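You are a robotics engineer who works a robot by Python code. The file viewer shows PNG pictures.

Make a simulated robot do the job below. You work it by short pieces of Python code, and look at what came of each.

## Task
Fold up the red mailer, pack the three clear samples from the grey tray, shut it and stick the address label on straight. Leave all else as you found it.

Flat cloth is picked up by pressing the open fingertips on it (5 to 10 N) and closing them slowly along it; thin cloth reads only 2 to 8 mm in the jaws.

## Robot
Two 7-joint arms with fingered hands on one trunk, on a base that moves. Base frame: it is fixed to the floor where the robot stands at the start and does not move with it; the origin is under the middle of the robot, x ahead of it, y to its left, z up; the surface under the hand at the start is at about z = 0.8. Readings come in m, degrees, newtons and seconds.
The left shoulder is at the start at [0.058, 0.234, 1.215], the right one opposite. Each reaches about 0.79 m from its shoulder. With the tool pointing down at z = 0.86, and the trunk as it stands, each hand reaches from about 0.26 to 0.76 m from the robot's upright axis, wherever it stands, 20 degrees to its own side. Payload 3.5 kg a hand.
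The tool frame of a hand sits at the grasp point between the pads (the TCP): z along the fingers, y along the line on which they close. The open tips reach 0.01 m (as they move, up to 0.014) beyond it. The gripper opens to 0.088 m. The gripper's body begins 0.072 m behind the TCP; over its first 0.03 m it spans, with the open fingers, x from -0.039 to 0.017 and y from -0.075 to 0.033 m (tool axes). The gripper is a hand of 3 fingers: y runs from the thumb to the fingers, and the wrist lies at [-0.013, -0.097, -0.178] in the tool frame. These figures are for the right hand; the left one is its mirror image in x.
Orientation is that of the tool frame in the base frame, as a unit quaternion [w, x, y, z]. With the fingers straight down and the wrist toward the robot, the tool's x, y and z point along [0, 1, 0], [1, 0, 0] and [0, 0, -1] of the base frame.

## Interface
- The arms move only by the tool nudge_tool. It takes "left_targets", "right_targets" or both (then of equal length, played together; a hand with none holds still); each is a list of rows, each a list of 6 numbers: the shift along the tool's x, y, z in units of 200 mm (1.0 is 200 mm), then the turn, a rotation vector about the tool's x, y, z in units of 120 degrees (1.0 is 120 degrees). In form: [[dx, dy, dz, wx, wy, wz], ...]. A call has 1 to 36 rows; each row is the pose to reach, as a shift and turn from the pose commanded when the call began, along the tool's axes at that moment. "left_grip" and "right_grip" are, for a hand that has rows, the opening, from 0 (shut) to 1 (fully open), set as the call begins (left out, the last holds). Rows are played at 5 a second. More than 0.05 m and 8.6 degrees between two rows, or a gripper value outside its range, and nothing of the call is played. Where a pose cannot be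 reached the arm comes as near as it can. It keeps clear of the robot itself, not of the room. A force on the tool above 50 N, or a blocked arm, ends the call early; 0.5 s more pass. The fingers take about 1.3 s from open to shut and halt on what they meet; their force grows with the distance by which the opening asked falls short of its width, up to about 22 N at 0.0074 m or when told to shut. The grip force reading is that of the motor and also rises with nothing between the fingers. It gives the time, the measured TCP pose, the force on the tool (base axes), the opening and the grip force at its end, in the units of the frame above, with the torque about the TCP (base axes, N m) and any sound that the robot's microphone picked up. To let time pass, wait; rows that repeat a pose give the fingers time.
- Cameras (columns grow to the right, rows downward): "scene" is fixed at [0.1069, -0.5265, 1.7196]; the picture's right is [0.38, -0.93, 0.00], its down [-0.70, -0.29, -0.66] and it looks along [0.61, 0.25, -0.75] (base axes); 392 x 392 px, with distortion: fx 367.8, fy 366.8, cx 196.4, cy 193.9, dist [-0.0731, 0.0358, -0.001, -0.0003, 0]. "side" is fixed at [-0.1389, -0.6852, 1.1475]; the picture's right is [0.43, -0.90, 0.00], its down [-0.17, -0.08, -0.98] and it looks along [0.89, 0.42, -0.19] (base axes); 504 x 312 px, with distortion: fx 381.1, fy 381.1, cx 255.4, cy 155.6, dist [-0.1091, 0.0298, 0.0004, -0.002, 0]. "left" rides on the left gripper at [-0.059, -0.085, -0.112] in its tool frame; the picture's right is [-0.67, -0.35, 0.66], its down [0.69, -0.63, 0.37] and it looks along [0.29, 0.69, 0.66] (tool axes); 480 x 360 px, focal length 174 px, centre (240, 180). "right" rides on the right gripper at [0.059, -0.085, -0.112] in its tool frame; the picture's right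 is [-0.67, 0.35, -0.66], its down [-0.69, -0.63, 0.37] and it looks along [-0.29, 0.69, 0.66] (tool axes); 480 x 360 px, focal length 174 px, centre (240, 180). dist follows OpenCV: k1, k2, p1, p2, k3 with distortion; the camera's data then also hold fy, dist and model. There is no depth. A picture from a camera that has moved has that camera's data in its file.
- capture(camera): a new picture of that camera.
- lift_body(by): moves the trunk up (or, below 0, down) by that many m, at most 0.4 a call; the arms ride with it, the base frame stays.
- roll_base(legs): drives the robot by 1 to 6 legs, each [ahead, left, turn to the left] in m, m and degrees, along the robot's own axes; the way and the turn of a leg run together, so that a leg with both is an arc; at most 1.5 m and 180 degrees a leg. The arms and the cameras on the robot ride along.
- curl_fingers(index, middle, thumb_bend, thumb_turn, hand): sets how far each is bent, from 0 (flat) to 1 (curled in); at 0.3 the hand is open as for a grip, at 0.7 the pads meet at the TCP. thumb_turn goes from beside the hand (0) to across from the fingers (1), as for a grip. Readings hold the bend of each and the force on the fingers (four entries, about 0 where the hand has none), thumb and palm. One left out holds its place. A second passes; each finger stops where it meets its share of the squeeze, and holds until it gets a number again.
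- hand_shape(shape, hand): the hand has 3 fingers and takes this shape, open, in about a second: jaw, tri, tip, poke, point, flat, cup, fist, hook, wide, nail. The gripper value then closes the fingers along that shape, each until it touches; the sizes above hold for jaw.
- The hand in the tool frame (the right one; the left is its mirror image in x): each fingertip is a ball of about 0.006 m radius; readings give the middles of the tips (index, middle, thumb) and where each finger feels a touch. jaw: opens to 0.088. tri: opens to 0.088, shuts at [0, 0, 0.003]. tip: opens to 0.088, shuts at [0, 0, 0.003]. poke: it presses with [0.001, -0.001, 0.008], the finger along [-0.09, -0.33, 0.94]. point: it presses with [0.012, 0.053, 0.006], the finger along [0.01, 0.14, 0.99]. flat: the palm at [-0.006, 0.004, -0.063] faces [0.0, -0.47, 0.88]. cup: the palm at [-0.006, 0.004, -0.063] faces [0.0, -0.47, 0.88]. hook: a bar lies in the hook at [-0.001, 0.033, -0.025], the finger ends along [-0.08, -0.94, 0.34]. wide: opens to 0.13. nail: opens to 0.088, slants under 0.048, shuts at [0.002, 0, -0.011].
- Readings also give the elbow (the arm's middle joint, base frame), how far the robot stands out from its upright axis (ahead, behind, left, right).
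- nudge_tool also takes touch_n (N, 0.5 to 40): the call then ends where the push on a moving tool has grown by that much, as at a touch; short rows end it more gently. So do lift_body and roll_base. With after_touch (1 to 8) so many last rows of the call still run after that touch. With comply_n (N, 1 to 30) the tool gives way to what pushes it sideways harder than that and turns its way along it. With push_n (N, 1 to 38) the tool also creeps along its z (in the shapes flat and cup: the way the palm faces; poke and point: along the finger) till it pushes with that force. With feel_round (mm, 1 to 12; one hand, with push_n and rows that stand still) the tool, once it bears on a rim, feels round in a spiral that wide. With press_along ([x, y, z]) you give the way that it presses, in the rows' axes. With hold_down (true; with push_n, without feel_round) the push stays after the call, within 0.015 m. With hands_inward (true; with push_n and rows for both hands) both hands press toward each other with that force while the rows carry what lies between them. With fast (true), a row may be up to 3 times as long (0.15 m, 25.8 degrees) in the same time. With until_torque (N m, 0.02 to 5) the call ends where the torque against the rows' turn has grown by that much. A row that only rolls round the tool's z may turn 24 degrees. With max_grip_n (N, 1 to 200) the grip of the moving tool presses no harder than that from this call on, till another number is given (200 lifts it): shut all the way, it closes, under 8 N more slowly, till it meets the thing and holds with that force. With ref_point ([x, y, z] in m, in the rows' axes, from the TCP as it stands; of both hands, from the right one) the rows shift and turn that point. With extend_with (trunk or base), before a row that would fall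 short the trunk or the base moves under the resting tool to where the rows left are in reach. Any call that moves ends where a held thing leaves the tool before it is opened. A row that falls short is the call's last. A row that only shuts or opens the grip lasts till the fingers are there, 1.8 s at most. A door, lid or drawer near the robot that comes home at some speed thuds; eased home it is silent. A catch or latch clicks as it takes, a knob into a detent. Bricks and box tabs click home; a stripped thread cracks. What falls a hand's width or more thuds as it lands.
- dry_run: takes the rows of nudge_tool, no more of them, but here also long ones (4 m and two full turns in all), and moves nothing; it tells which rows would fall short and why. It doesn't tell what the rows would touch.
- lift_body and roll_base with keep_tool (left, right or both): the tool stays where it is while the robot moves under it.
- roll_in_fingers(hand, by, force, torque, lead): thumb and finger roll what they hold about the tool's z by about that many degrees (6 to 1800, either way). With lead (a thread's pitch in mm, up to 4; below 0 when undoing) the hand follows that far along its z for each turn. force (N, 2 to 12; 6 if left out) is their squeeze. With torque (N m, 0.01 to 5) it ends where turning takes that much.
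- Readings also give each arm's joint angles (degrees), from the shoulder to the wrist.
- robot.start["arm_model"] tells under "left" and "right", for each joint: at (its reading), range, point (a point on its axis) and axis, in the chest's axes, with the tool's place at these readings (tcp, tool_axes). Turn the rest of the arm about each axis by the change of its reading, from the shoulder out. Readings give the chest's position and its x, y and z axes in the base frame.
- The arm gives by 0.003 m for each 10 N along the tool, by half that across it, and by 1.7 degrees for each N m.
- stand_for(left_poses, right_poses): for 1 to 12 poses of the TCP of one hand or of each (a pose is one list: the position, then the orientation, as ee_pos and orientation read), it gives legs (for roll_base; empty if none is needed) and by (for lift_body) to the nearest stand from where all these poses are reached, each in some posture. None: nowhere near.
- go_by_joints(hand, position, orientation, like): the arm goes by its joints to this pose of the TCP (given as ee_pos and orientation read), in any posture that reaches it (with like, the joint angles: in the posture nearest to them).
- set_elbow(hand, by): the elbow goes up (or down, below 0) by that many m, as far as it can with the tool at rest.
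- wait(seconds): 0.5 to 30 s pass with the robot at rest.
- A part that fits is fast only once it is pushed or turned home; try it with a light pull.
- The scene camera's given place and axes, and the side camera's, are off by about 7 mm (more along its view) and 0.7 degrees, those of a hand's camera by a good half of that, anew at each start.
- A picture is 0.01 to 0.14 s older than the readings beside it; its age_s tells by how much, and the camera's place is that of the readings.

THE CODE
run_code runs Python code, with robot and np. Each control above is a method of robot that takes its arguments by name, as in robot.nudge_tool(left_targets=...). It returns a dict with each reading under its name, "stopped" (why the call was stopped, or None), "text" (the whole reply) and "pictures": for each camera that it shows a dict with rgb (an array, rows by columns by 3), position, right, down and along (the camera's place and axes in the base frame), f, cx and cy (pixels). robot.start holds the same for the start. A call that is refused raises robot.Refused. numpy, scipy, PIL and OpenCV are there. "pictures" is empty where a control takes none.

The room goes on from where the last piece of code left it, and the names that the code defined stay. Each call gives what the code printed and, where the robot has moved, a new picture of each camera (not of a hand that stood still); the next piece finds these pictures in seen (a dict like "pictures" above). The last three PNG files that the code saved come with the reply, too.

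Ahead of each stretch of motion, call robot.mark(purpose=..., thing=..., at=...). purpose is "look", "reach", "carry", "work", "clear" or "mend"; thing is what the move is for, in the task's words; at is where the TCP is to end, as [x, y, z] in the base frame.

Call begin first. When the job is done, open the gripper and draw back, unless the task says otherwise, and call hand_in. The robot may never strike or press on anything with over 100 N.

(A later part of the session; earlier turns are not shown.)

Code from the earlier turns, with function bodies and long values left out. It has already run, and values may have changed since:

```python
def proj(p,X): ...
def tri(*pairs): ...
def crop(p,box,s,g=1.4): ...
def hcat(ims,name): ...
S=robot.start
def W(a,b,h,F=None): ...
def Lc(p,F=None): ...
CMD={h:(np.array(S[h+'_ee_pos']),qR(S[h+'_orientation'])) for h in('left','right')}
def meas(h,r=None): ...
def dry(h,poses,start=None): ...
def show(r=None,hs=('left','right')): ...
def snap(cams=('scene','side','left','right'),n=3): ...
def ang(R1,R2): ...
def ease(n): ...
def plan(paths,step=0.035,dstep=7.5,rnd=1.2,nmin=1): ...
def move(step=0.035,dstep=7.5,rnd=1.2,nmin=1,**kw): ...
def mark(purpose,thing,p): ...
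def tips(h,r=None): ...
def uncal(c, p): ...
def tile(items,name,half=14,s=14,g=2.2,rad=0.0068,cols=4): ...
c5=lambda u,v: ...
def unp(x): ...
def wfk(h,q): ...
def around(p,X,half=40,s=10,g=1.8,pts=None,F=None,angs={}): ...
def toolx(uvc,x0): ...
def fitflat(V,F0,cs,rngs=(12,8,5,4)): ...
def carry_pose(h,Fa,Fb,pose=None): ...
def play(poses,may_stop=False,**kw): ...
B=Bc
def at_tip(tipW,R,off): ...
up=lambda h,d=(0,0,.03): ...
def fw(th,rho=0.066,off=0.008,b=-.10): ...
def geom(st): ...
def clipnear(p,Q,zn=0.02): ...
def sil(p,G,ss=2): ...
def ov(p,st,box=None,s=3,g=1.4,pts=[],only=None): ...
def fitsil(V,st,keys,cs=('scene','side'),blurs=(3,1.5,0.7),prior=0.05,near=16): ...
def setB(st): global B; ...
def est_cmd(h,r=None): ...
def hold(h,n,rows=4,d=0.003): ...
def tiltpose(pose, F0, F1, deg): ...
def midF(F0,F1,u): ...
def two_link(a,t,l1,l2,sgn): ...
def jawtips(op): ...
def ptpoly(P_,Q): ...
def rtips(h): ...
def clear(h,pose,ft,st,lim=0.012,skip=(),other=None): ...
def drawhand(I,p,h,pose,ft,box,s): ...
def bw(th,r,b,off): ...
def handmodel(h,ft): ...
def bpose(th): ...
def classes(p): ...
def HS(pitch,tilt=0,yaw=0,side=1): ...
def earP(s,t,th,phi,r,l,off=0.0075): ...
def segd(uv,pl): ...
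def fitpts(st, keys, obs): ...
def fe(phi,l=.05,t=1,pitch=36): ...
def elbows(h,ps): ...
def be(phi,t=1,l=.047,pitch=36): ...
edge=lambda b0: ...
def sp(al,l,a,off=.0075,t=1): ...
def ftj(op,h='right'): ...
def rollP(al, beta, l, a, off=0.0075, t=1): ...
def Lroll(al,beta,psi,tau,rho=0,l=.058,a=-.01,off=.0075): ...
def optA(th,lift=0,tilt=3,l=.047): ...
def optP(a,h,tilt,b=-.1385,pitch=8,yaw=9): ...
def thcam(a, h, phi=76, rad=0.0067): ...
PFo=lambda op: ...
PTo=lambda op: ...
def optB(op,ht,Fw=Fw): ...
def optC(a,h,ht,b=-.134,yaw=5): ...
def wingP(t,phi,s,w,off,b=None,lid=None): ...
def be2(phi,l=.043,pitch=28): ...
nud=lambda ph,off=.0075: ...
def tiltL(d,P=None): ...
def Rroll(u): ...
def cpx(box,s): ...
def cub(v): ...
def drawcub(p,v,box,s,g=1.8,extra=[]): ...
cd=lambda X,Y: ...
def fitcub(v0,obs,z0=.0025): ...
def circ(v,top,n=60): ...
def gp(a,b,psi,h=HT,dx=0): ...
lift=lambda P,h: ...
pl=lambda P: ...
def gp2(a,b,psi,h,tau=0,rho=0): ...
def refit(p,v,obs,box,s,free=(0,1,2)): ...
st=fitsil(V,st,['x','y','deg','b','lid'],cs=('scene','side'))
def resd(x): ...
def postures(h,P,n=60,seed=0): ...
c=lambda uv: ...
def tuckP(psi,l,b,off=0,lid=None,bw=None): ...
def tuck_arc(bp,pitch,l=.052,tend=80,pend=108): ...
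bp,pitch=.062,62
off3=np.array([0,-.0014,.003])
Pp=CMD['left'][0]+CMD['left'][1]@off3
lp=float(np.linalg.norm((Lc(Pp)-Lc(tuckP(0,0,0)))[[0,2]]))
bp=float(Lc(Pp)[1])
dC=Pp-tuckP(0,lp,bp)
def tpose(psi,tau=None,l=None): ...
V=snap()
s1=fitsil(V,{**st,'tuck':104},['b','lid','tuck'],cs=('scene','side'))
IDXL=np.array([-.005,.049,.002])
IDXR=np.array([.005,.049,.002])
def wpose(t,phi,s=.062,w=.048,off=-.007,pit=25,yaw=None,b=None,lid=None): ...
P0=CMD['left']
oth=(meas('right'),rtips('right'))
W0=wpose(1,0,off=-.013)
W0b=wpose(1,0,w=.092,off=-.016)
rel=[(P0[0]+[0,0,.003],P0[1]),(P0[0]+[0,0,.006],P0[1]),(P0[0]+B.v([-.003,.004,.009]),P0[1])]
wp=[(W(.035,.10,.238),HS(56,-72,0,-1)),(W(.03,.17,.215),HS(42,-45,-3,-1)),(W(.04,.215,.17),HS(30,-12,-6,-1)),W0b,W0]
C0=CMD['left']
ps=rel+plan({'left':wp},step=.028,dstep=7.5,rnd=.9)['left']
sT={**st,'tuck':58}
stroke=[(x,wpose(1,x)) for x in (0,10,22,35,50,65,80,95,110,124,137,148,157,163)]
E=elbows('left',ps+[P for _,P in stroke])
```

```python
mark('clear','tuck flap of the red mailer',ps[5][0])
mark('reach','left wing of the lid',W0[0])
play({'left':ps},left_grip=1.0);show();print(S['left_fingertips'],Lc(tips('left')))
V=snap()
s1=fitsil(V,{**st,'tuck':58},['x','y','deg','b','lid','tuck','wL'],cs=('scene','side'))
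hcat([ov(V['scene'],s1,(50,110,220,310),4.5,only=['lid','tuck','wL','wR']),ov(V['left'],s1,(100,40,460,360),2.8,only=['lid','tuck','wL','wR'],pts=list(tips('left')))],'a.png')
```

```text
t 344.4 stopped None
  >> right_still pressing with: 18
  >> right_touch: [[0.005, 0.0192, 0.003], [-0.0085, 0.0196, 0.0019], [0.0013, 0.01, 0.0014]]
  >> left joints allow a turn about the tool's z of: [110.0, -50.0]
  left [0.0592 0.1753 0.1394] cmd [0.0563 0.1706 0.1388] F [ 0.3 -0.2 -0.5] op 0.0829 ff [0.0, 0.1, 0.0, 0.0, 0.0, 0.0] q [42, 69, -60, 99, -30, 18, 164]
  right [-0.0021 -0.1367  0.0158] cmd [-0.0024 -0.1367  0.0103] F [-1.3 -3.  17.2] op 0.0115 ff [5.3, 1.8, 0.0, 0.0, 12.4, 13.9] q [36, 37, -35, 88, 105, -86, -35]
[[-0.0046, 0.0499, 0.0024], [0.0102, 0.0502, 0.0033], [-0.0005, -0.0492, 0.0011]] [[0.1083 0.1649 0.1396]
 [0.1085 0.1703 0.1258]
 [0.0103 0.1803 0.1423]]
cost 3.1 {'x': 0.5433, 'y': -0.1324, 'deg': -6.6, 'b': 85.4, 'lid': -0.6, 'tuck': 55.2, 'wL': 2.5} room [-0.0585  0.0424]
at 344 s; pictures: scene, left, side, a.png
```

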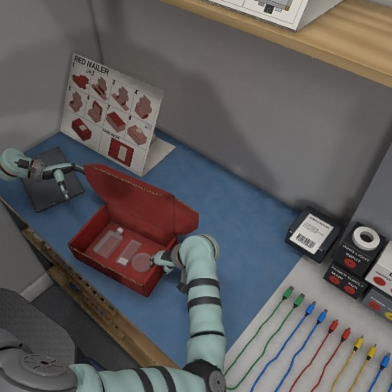

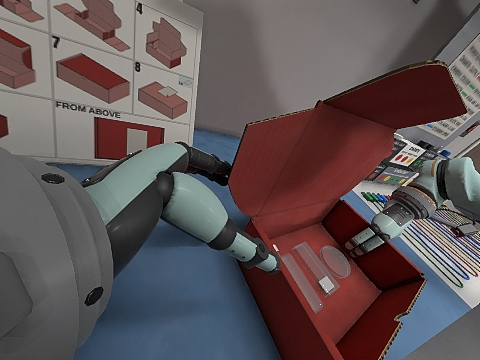

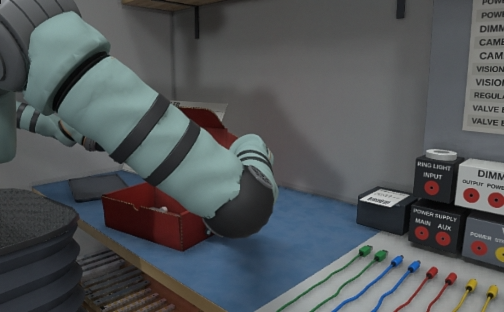

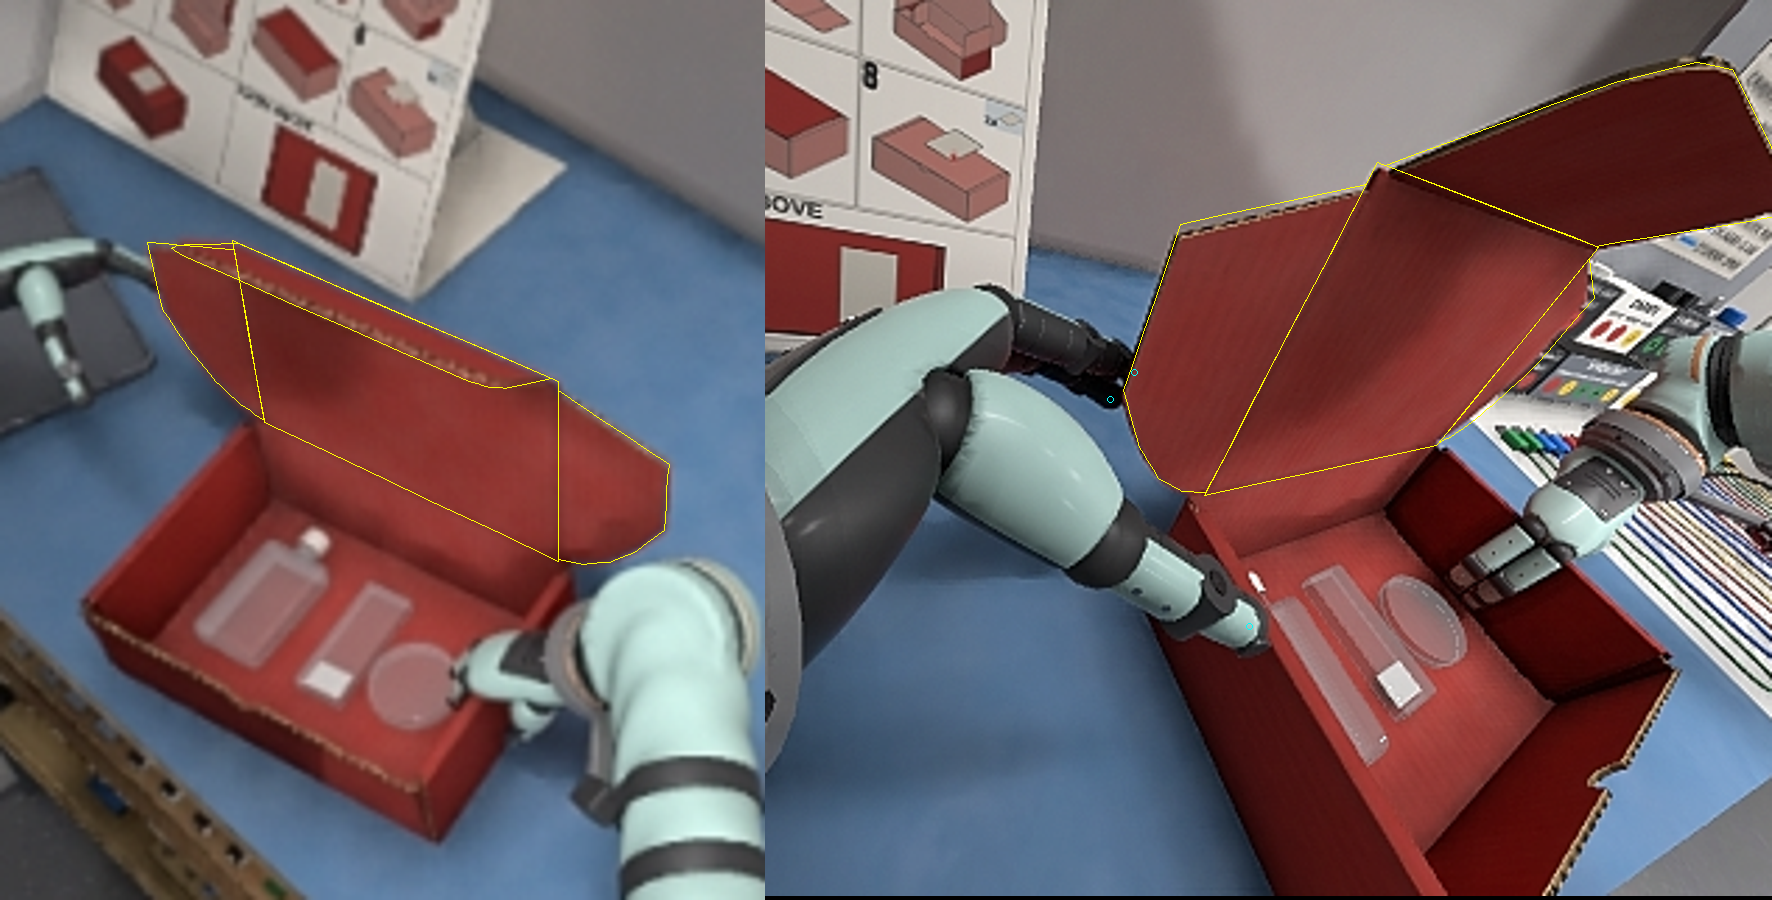

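```python
st.update(tuck=55);CARD4=V['left']
CMD['left']=meas('left')
lidf=lambda x:np.interp(x,[0,15,45,85,110,160],[-1.6,5,5,-1,-3,-6])
ps=[wpose(1,0,off=-.009)]+[wpose(1,x,lid=lidf(x)) for x in (4,11,20,32,46,61,76,90,101,107)]
mark('work','fold the left wing of the lid',wpose(1,163)[0])
play({'left':ps},may_stop=True);show();print(Lc(tips('left')))
V=snap()
s1=fitsil(V,{**st,'wL':104},['x','y','deg','b','lid','wL'],cs=('scene','side','left'))
hcat([ov(V['scene'],s1,(50,110,220,310),4.5,only=['lid','tuck','wL','wR']),ov(V['left'],s1,(100,40,460,360),2.8,only=['lid','tuck','wL','wR'],pts=list(tips('left')))],'a.png')
```

```text
t 347.1 stopped None
  >> left_touch: [[-0.0074, 0.0536, 0.0065], -, -]
  >> right_still pressing with: 18
  >> right_touch: [[0.0051, 0.0193, 0.0032], [-0.0087, 0.0197, 0.0022], [0.0018, 0.0092, -0.0011]]
  >> left joints allow a turn about the tool's z of: [300.0, -70.0]
  left [-0.0041  0.0979  0.1384] cmd [-0.0026  0.098   0.1378] F [-0.3  3.  -0.2] op 0.0801 ff [3.2, 0.1, 0.1, 0.1, 0.0, 0.1] q [22, 56, -50, 125, -8, -37, 149]
  right [-0.002  -0.1368  0.0155] cmd [-0.0024 -0.1367  0.0103] F [-1.4 -4.7 17.1] op 0.0117 ff [5.6, 2.7, 0.0, 0.1, 10.9, 12.1] q [36, 38, -35, 88, 105, -86, -36]
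[[ 0.0442  0.1051  0.1477]
 [ 0.0453  0.1108  0.133 ]
 [-0.0514  0.0855  0.1333]]
cost 88.7 {'x': 0.5411, 'y': -0.1323, 'deg': -5.4, 'b': 96.1, 'lid': -10.6, 'wL': 114.5} room [-0.0607  0.0419]
at 353 s; pictures: scene, left, side, a.png
```

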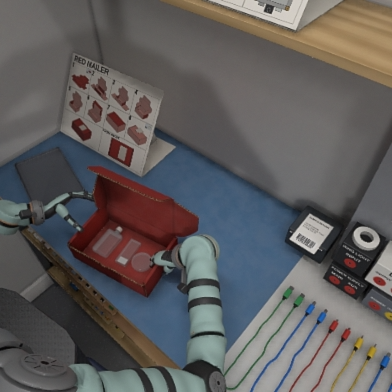

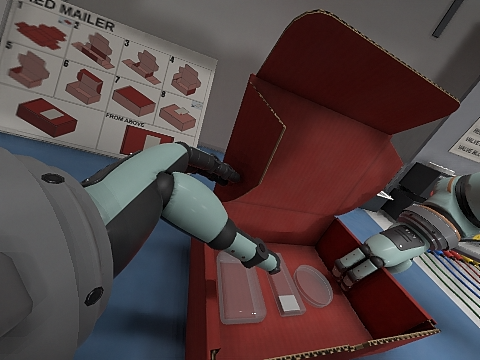

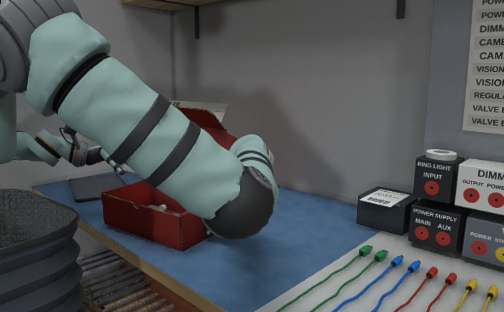

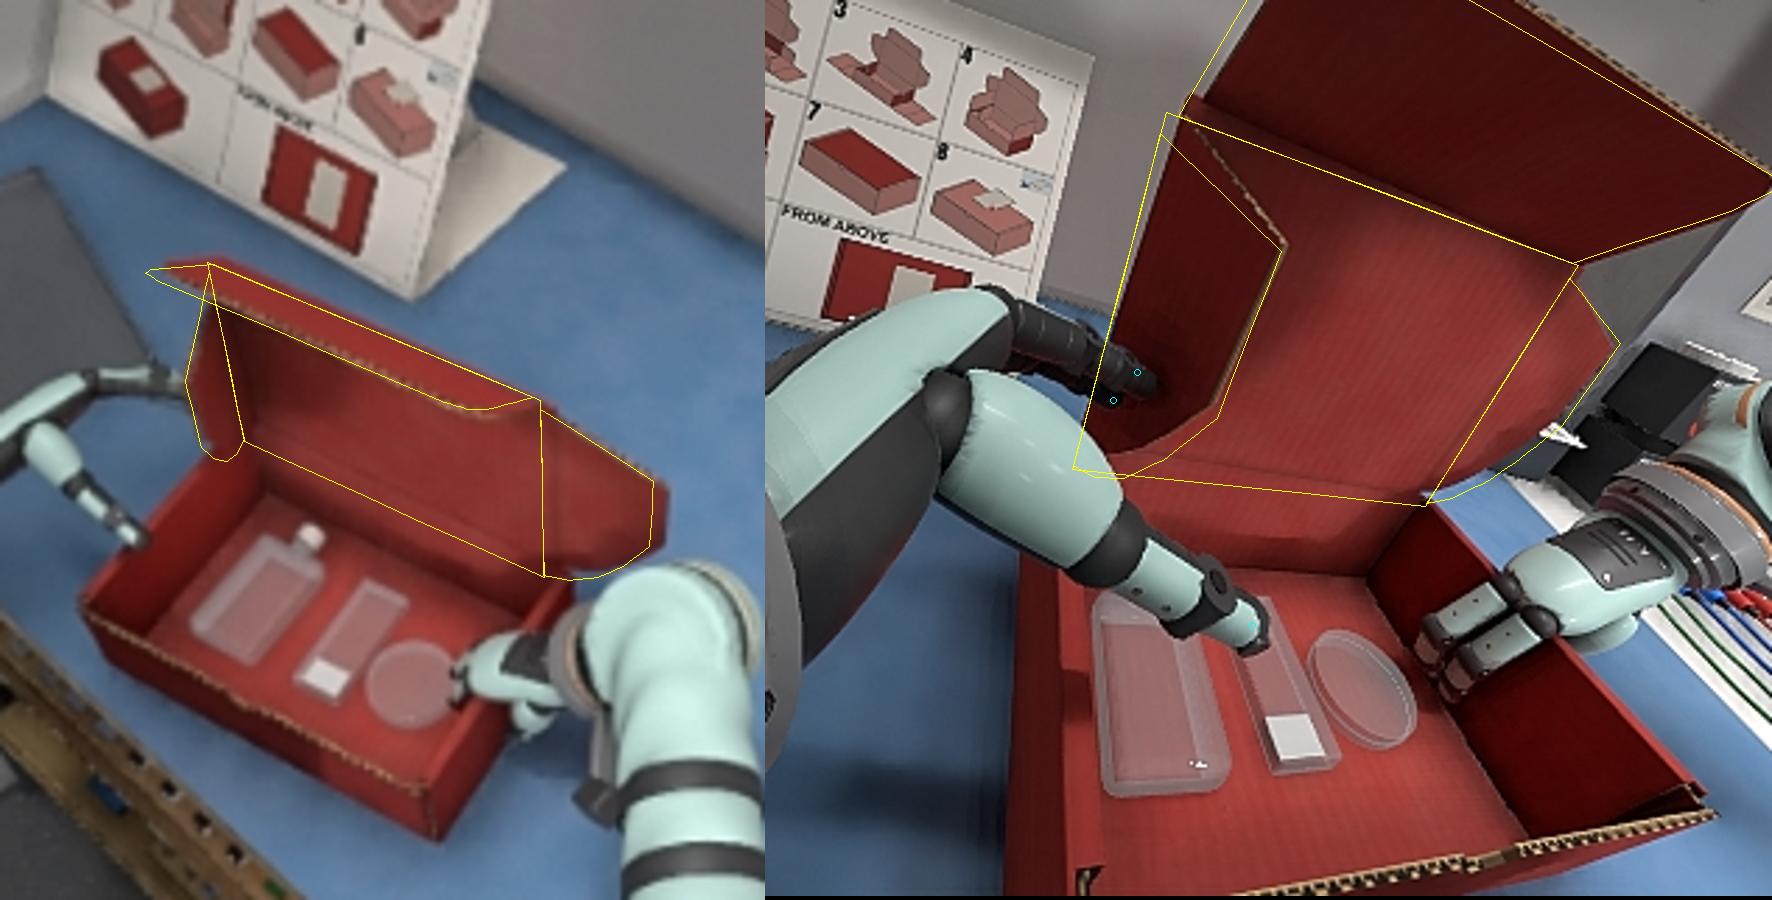

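```python
s1=fitsil(V,{**st,'wL':110},['x','y','deg','b','lid'],cs=('scene','side'),blurs=(2,.8))
def wingang(p,s,t,uv,k=5):
    key='wL' if t==1 else 'wR';best=[]
    for x in np.arange(40,181,.5):
        Q=geom({**s,key:x})[key];best.append((np.linalg.norm(proj(p,Q[k])-uv),x))
    return min(best)
uv=(np.array([1287-765,245])/2.8+[100,40]-.5);print(wingang(V['left'],s1,1,uv))
s1['wL']=wingang(V['left'],s1,1,uv)[1]
hcat([ov(V['scene'],s1,(50,110,220,310),4.5),ov(V['left'],s1,(100,40,460,360),2.8,pts=list(tips('left')))],'a.png')
```

```text
cost 19.2 {'x': 0.5433, 'y': -0.1313, 'deg': -7.1, 'b': 88.2, 'lid': -0.5} room [-0.0588  0.0434]
(np.float64(2.1994132916357616), np.float64(125.0))
at 353 s; pictures: a.png
```

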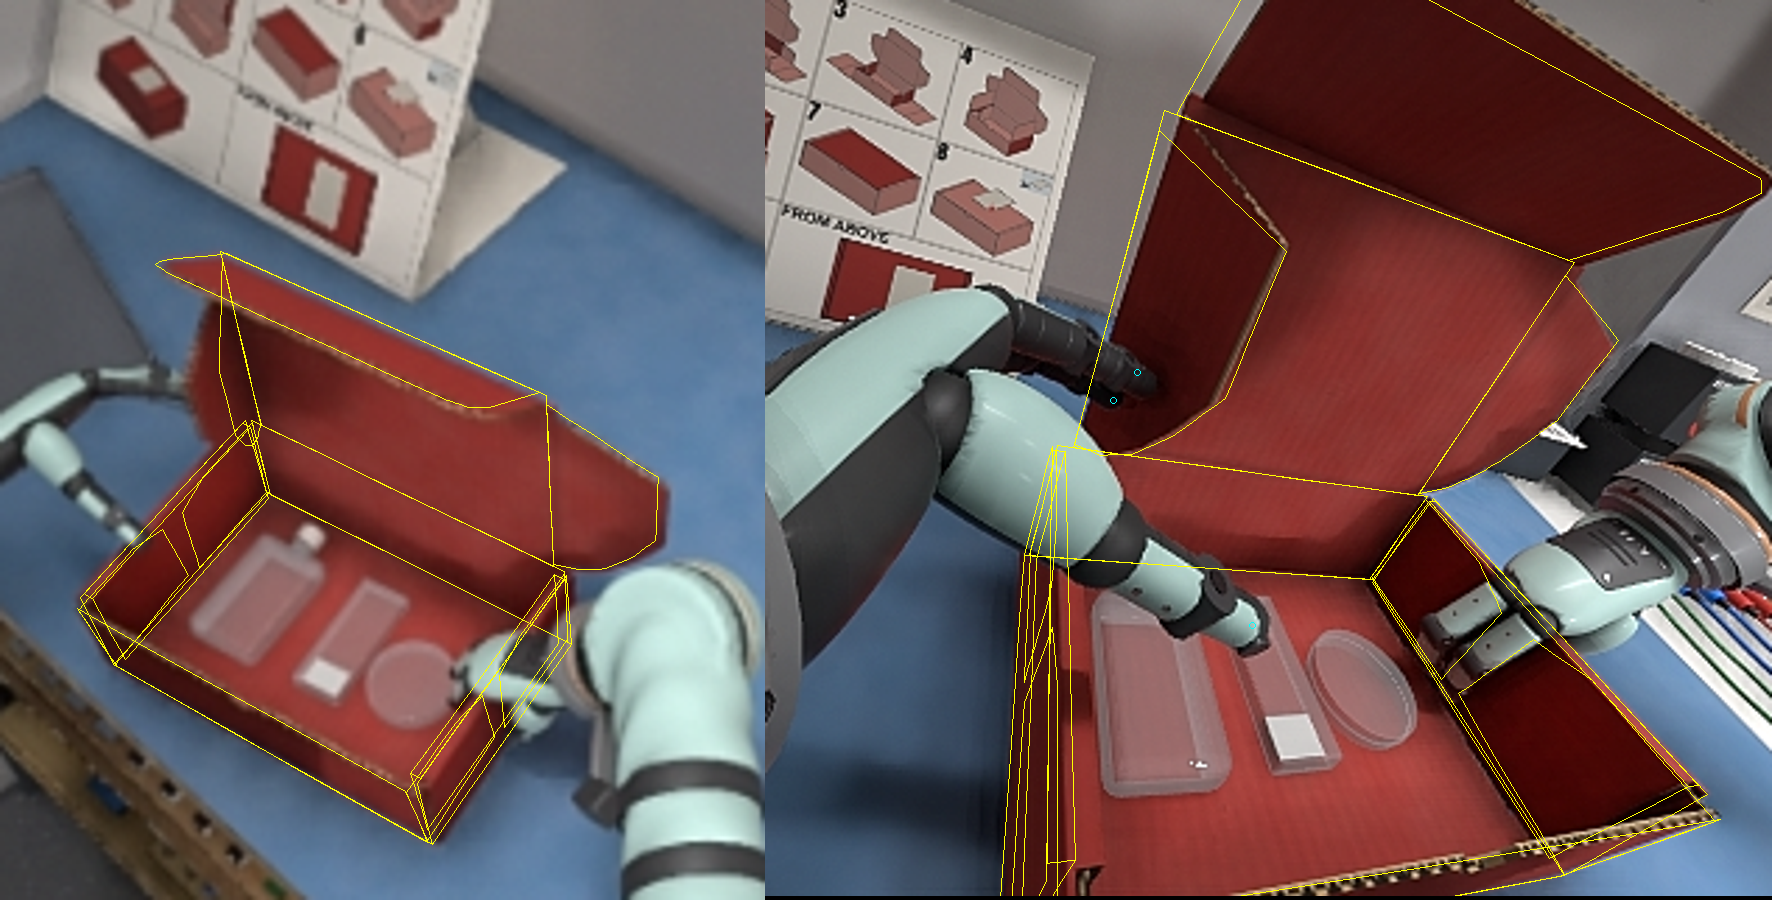

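```python
s1=fitsil(V,{**st,'wL':110,'roll':1.5,'z':.003},['x','y','deg','b','lid','roll','z','pitch','wL'],cs=('scene','side'),blurs=(2,.8))
print(wingang(V['left'],s1,1,uv))
s1['wL']=wingang(V['left'],s1,1,uv)[1]
hcat([ov(V['scene'],s1,(50,110,220,310),4.5),ov(V['left'],s1,(100,40,460,360),2.8,pts=list(tips('left')))],'a.png')
ov(V['side'],s1,(90,60,260,260),4.5).save('b.png')
```

```text
cost 1.8 {'x': 0.5401, 'y': -0.1325, 'deg': -6.2, 'b': 90.8, 'lid': -2.8, 'roll': 1.4, 'z': 0.005, 'pitch': 0.5, 'wL': 108.6} room [-0.0616  0.0414]
(np.float64(4.215253232208887), np.float64(110.5))
at 353 s; pictures: a.png, b.png
```

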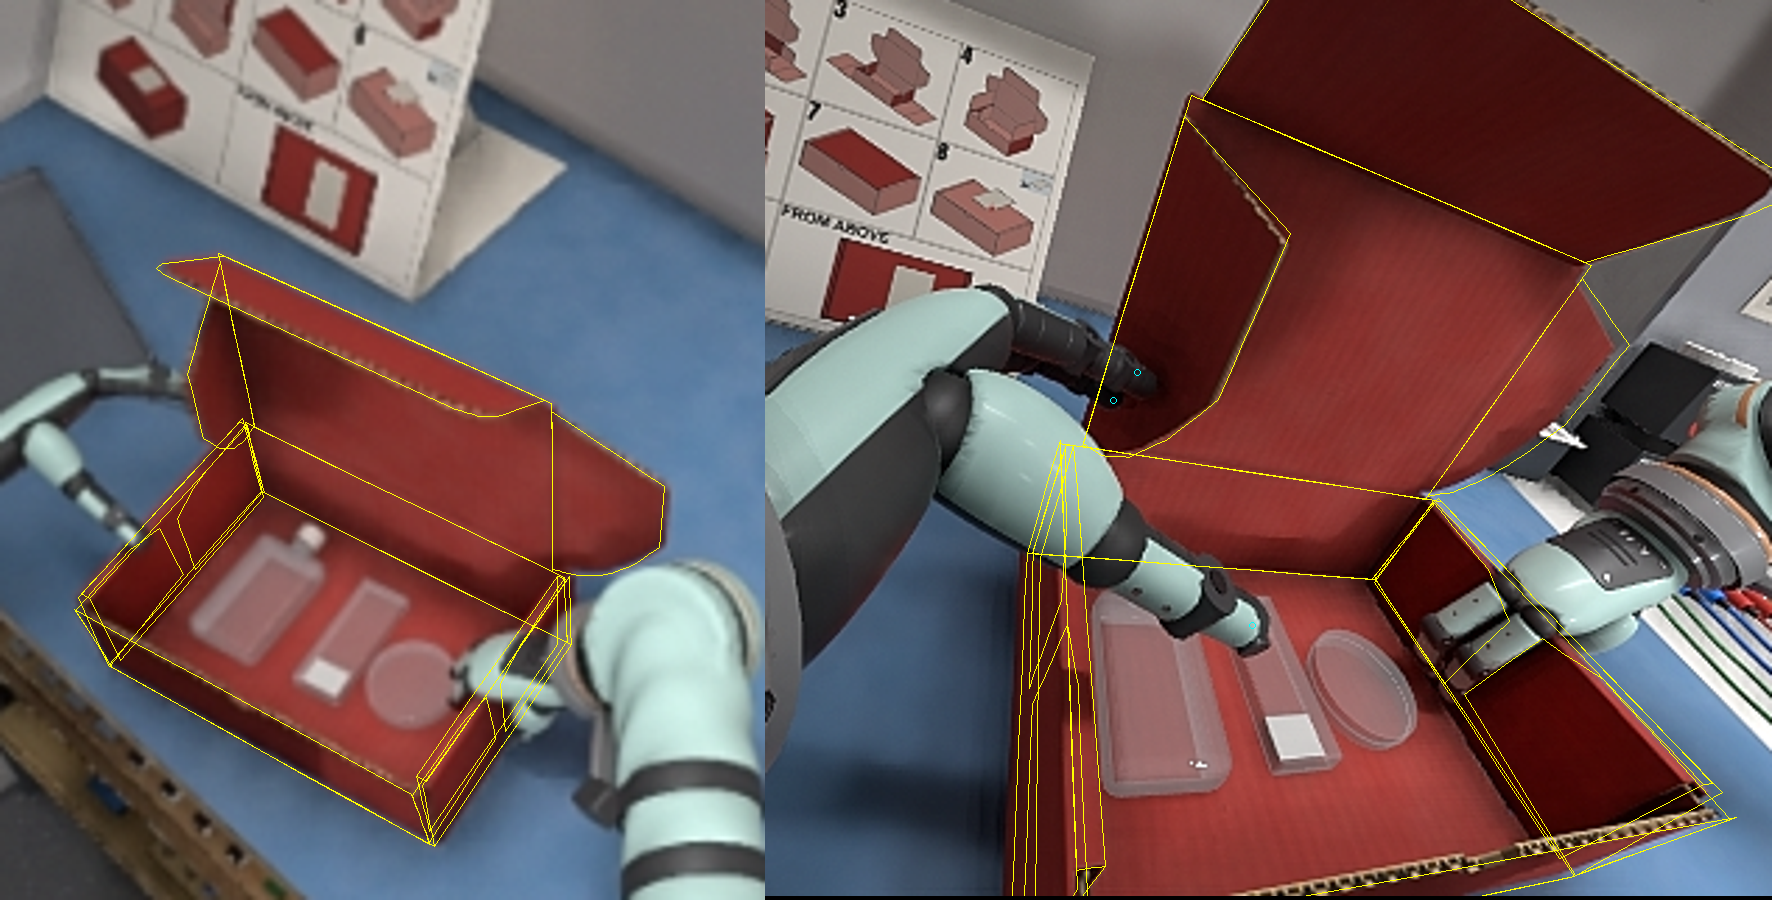

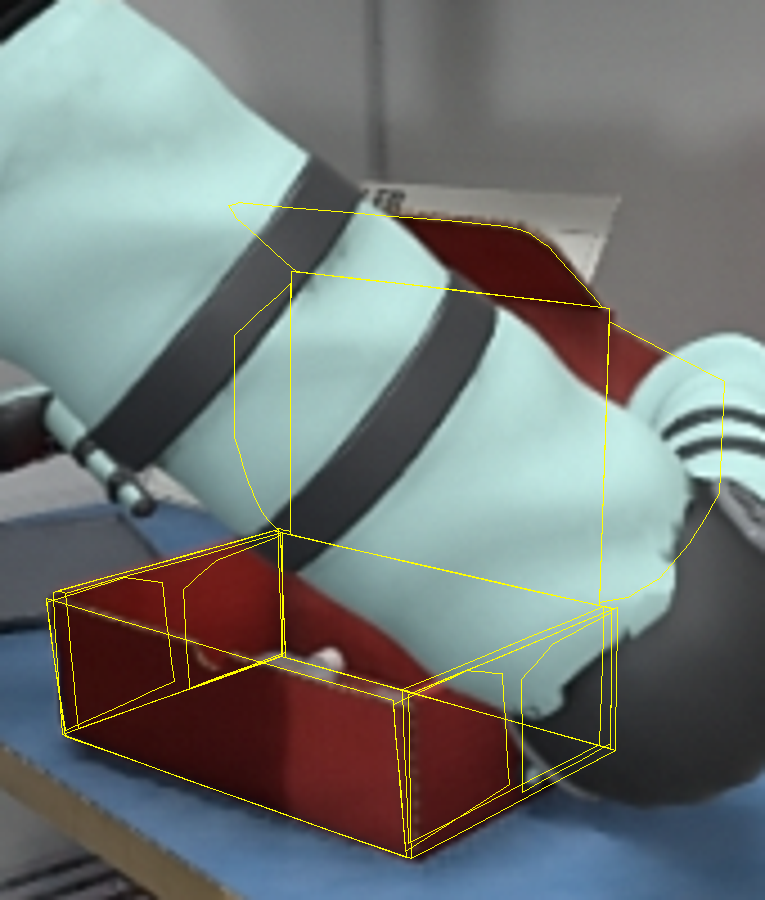

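```python
def wp2(t,x,w,s,b,lid,db=0,dh=0,**k):
    P=wpose(t,x,s=s,w=w,b=b,lid=lid,off=-.006,**k);return (P[0]+B.v([0,db*t,dh]),P[1])
seq=[(112,.044,.061,91,-2,-.004,.007),(119,.050,.059,91,-2,-.004,.006),(129,.052,.058,90,-3,-.003,.004),(139,.051,.058,88,-4,-.002,.003),(148,.051,.058,86.5,-5,-.001,.002),(154,.050,.058,85.6,-6,-.001,.001),(157,.050,.058,85.6,-6.5,-.001,.001)]
ps=[wp2(1,*q) for q in seq]
for P in ps: print(Lc(P[0]+P[1]@IDXL))
play({'left':ps},may_stop=True);show();print(Lc(tips('left')))
V=snap(n=2)
hcat([crop(V['scene'],(50,110,220,310),4.5),crop(V['left'],(100,40,460,360),2.8)],'a.png')
```

```text
[0.0362 0.0976 0.1482]
[0.0325 0.0895 0.1453]
[0.0384 0.0814 0.1437]
[0.0505 0.0759 0.1441]
[0.0611 0.0714 0.1435]
[0.0691 0.0692 0.1422]
[0.0718 0.0678 0.142 ]
t 357.4 stopped None
  >> left_touch: [-, [0.011, 0.0514, 0.01], -]
  >> right_still pressing with: 18
  >> right_touch: [[0.0043, 0.0188, 0.0032], [-0.0085, 0.0198, 0.0015], [0.0003, 0.0099, 0.0007]]
  >> left joints allow a turn about the tool's z of: [30.0, -80.0]
  left [0.0253 0.049  0.1282] cmd [0.0274 0.0512 0.1287] F [-1.4 -0.6 -0.4] op 0.0826 ff [0.0, 1.8, 0.1, 0.0, 0.0, 0.0] q [19, 35, -48, 118, -18, -50, 146]
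  right [-0.0023 -0.1368  0.0156] cmd [-0.0024 -0.1367  0.0103] F [-0.2 -0.6 17.4] op 0.011 ff [5.7, 2.4, 0.0, 0.1, 11.3, 13.1] q [36, 38, -35, 88, 105, -86, -35]
[[ 0.07    0.0655  0.142 ]
 [ 0.0696  0.0705  0.1288]
 [-0.0179  0.0275  0.1187]]
at 357 s; pictures: scene, left, side, a.png
```

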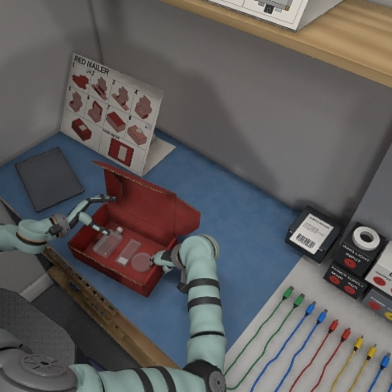

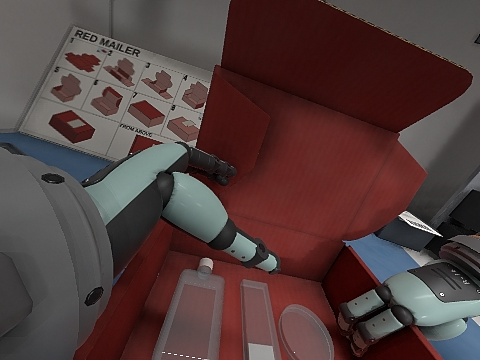

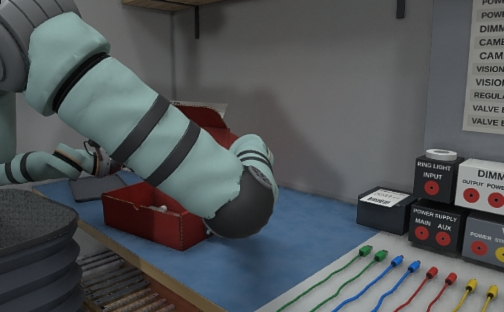

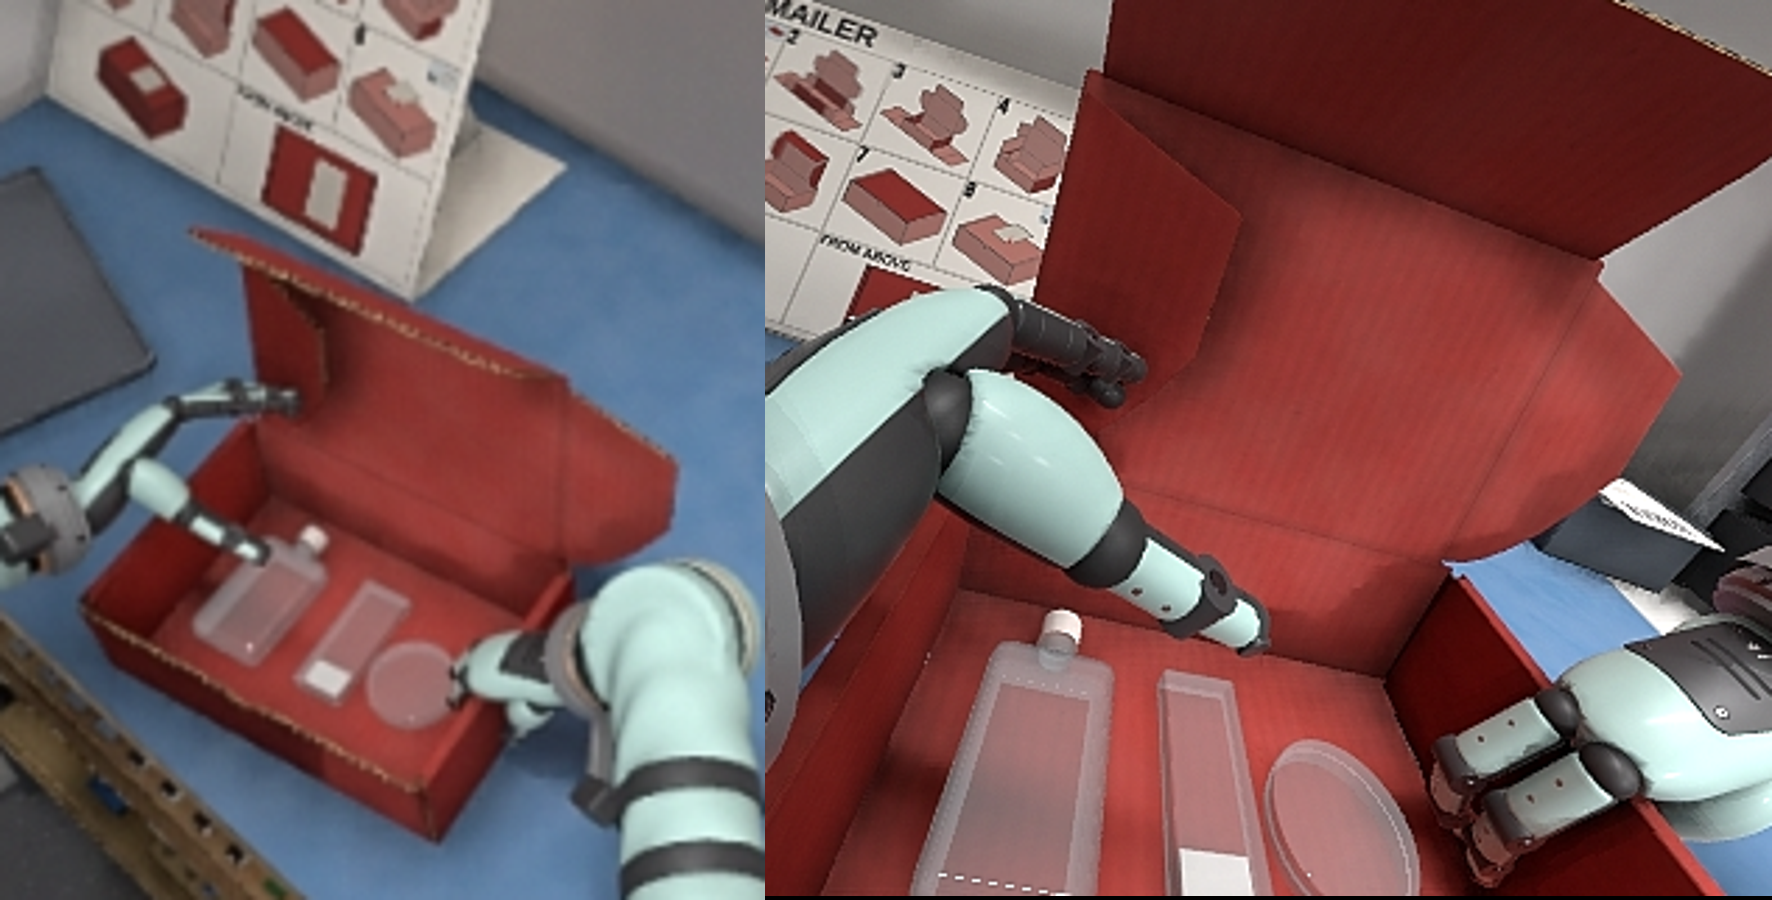

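```python
s1=fitsil(V,{**st,'wL':155,'lid':-6},['x','y','deg','b','lid','roll','z'],cs=('scene','side'),blurs=(1.5,.8))
u1=(np.array([1243-765,217])/2.8+[100,40]-.5);u2=np.array([325,330])/4.5+[50,110]-.5;u3=np.array([325,388])/4.5+[50,110]-.5
print(wingang(V['left'],s1,1,u1),wingang(V['scene'],s1,1,u2),wingang(V['scene'],s1,1,u3,4))
s1['wL']=wingang(V['scene'],s1,1,u2)[1]
hcat([ov(V['scene'],s1,(80,150,170,230),9,only=['wL','lid']),ov(V['left'],s1,(100,40,460,360),2.8,pts=list(tips('left')),only=['wL','lid'])],'a.png')
X=tri((V['left'],u1),(V['scene'],u2));print(X)
G_=geom(s1);n=np.cross(G_['lid'][1]-G_['lid'][0],G_['lid'][3]-G_['lid'][0]);n/=np.linalg.norm(n);print((tips('left')-G_['lid'][0])@n)
```

```text
cost 2.8 {'x': 0.5417, 'y': -0.1329, 'deg': -7.1, 'b': 85.2, 'lid': -3.0, 'roll': -0.1, 'z': 0.0027} room [-0.0599  0.0414]
(np.float64(1.9662300231688252), np.float64(175.5)) (np.float64(1.467352944491198), np.float64(168.5)) (np.float64(1.5292415544148121), np.float64(169.0))
(array([ 0.63525123, -0.10111538,  1.00729614]), [0.0006, 0.0006])
[0.02283659 0.02156534 0.10672832]
at 357 s; pictures: a.png
```

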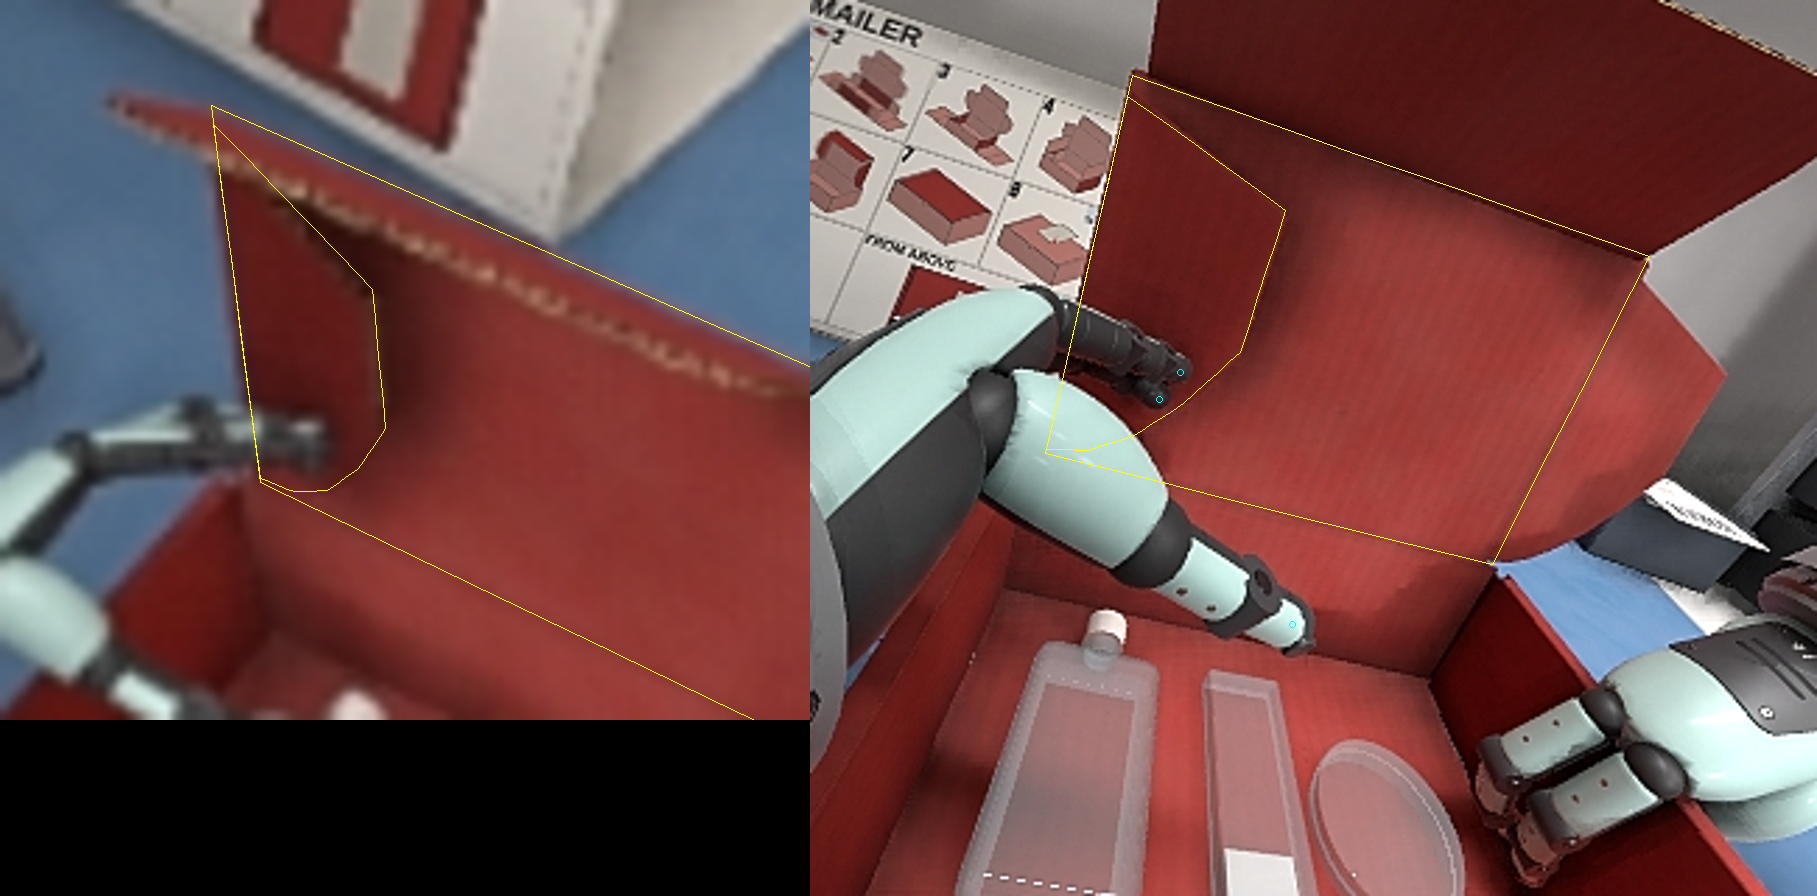

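```python
CMD['left']=meas('left')
ps=[wp2(1,x,.05,.058,85.6,l) for x,l in ((150,-4),(134,-3),(114,-2),(94,-1.6),(78,-1.6),(68,-1.6))]
mark('clear','left wing of the lid',ps[-1][0])
play({'left':ps});show();print(Lc(tips('left')))
V=snap(n=2)
hcat([crop(V['scene'],(50,110,220,310),4.5),crop(V['left'],(100,40,460,360),2.8)],'a.png')
```

```text
t 359.6 stopped None
  >> right_still pressing with: 18
  >> right_touch: [[0.0046, 0.0195, 0.0024], [-0.0092, 0.0199, 0.0017], [0.0001, 0.0095, 0.0008]]
  >> left joints allow a turn about the tool's z of: [360.0, -140.0]
  left [0.0029 0.1369 0.1346] cmd [-0.0013  0.1368  0.136 ] F [ 0.3 -0.6 -0.2] op 0.0822 ff [0.0, 0.0, 0.0, 0.1, 0.1, 0.0] q [24, 66, -49, 120, -2, -16, 141]
  right [-0.0023 -0.1365  0.0157] cmd [-0.0024 -0.1367  0.0103] F [ 0.2 -1.6 17.1] op 0.011 ff [5.5, 2.0, 0.1, 0.1, 11.7, 13.7] q [36, 38, -35, 88, 105, -86, -35]
[[ 0.0521  0.1368  0.1409]
 [ 0.0529  0.1411  0.1276]
 [-0.046   0.1318  0.1324]]
at 360 s; pictures: scene, left, side, a.png
```

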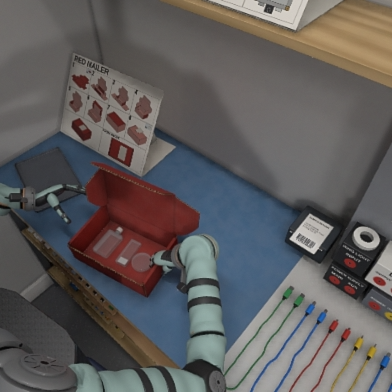

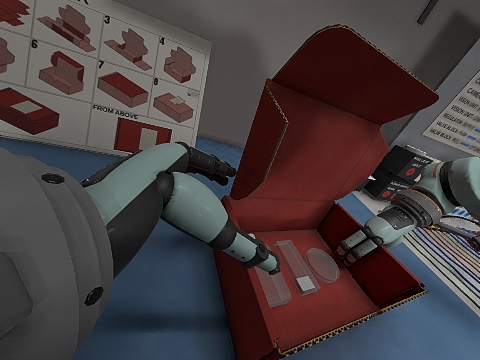

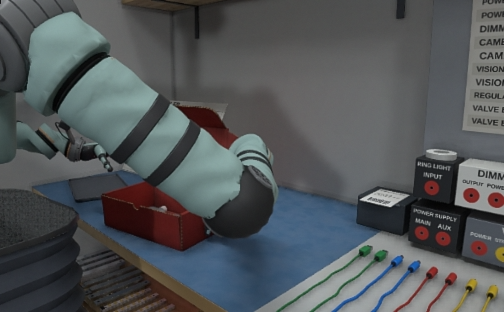

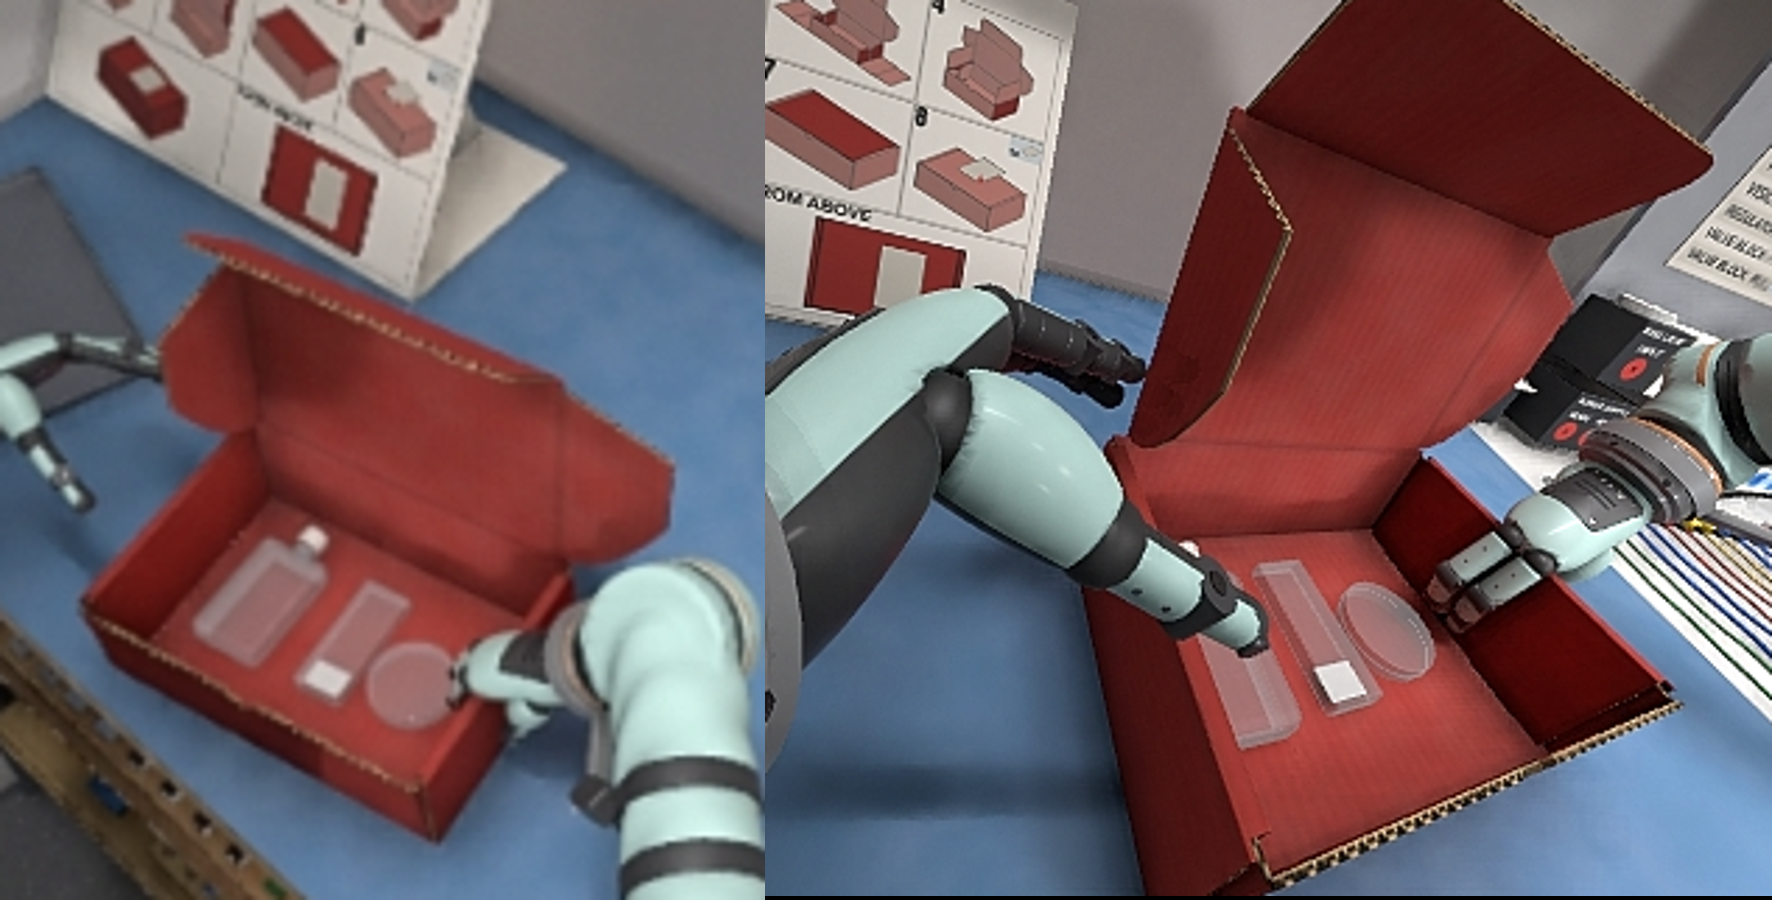

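```python
s1=fitsil(V,{**st,'wL':88,'lid':-3},['x','y','deg','b','lid','wL','tuck','z'],cs=('scene','side'),blurs=(1.5,.8))
p=V['left'];c=lambda uv:(np.array([uv[0]-765,uv[1]])/2.8+[100,40]-.5)
u1=c((1289,233));u2=np.array([165,330])/4.5+[50,110]-.5
print(wingang(V['left'],s1,1,u1),wingang(V['left'],s1,1,c((1230,388)),4),wingang(V['scene'],s1,1,u2))
print(Lc(tri((p,u1),(V['scene'],u2))[0]), Lc(geom(s1)['wL']))
hcat([ov(V['scene'],s1,(70,150,160,230),9,only=['wL','lid','rL']),ov(V['left'],s1,(100,40,460,360),2.8,pts=list(tips('left')),only=['wL','lid','rL','rR','f'])],'a.png')
```

```text
cost 3.0 {'x': 0.5424, 'y': -0.1326, 'deg': -7.1, 'b': 85.4, 'lid': -1.0, 'wL': 85.2, 'tuck': 53.4, 'z': 0.0023} room [-0.0593  0.0419]
(np.float64(3.899252571597482), np.float64(87.0)) (np.float64(0.5286237083746299), np.float64(88.0)) (np.float64(2.519252647728093), np.float64(87.5))
[0.0342 0.1147 0.2125] [[0.0857 0.112  0.0835]
 [0.0685 0.1135 0.0913]
 [0.0519 0.1151 0.1059]
 [0.0371 0.1166 0.1285]
 [0.0239 0.118  0.1579]
 [0.0294 0.118  0.2136]
 [0.1    0.1119 0.2293]]
at 360 s; pictures: a.png
```

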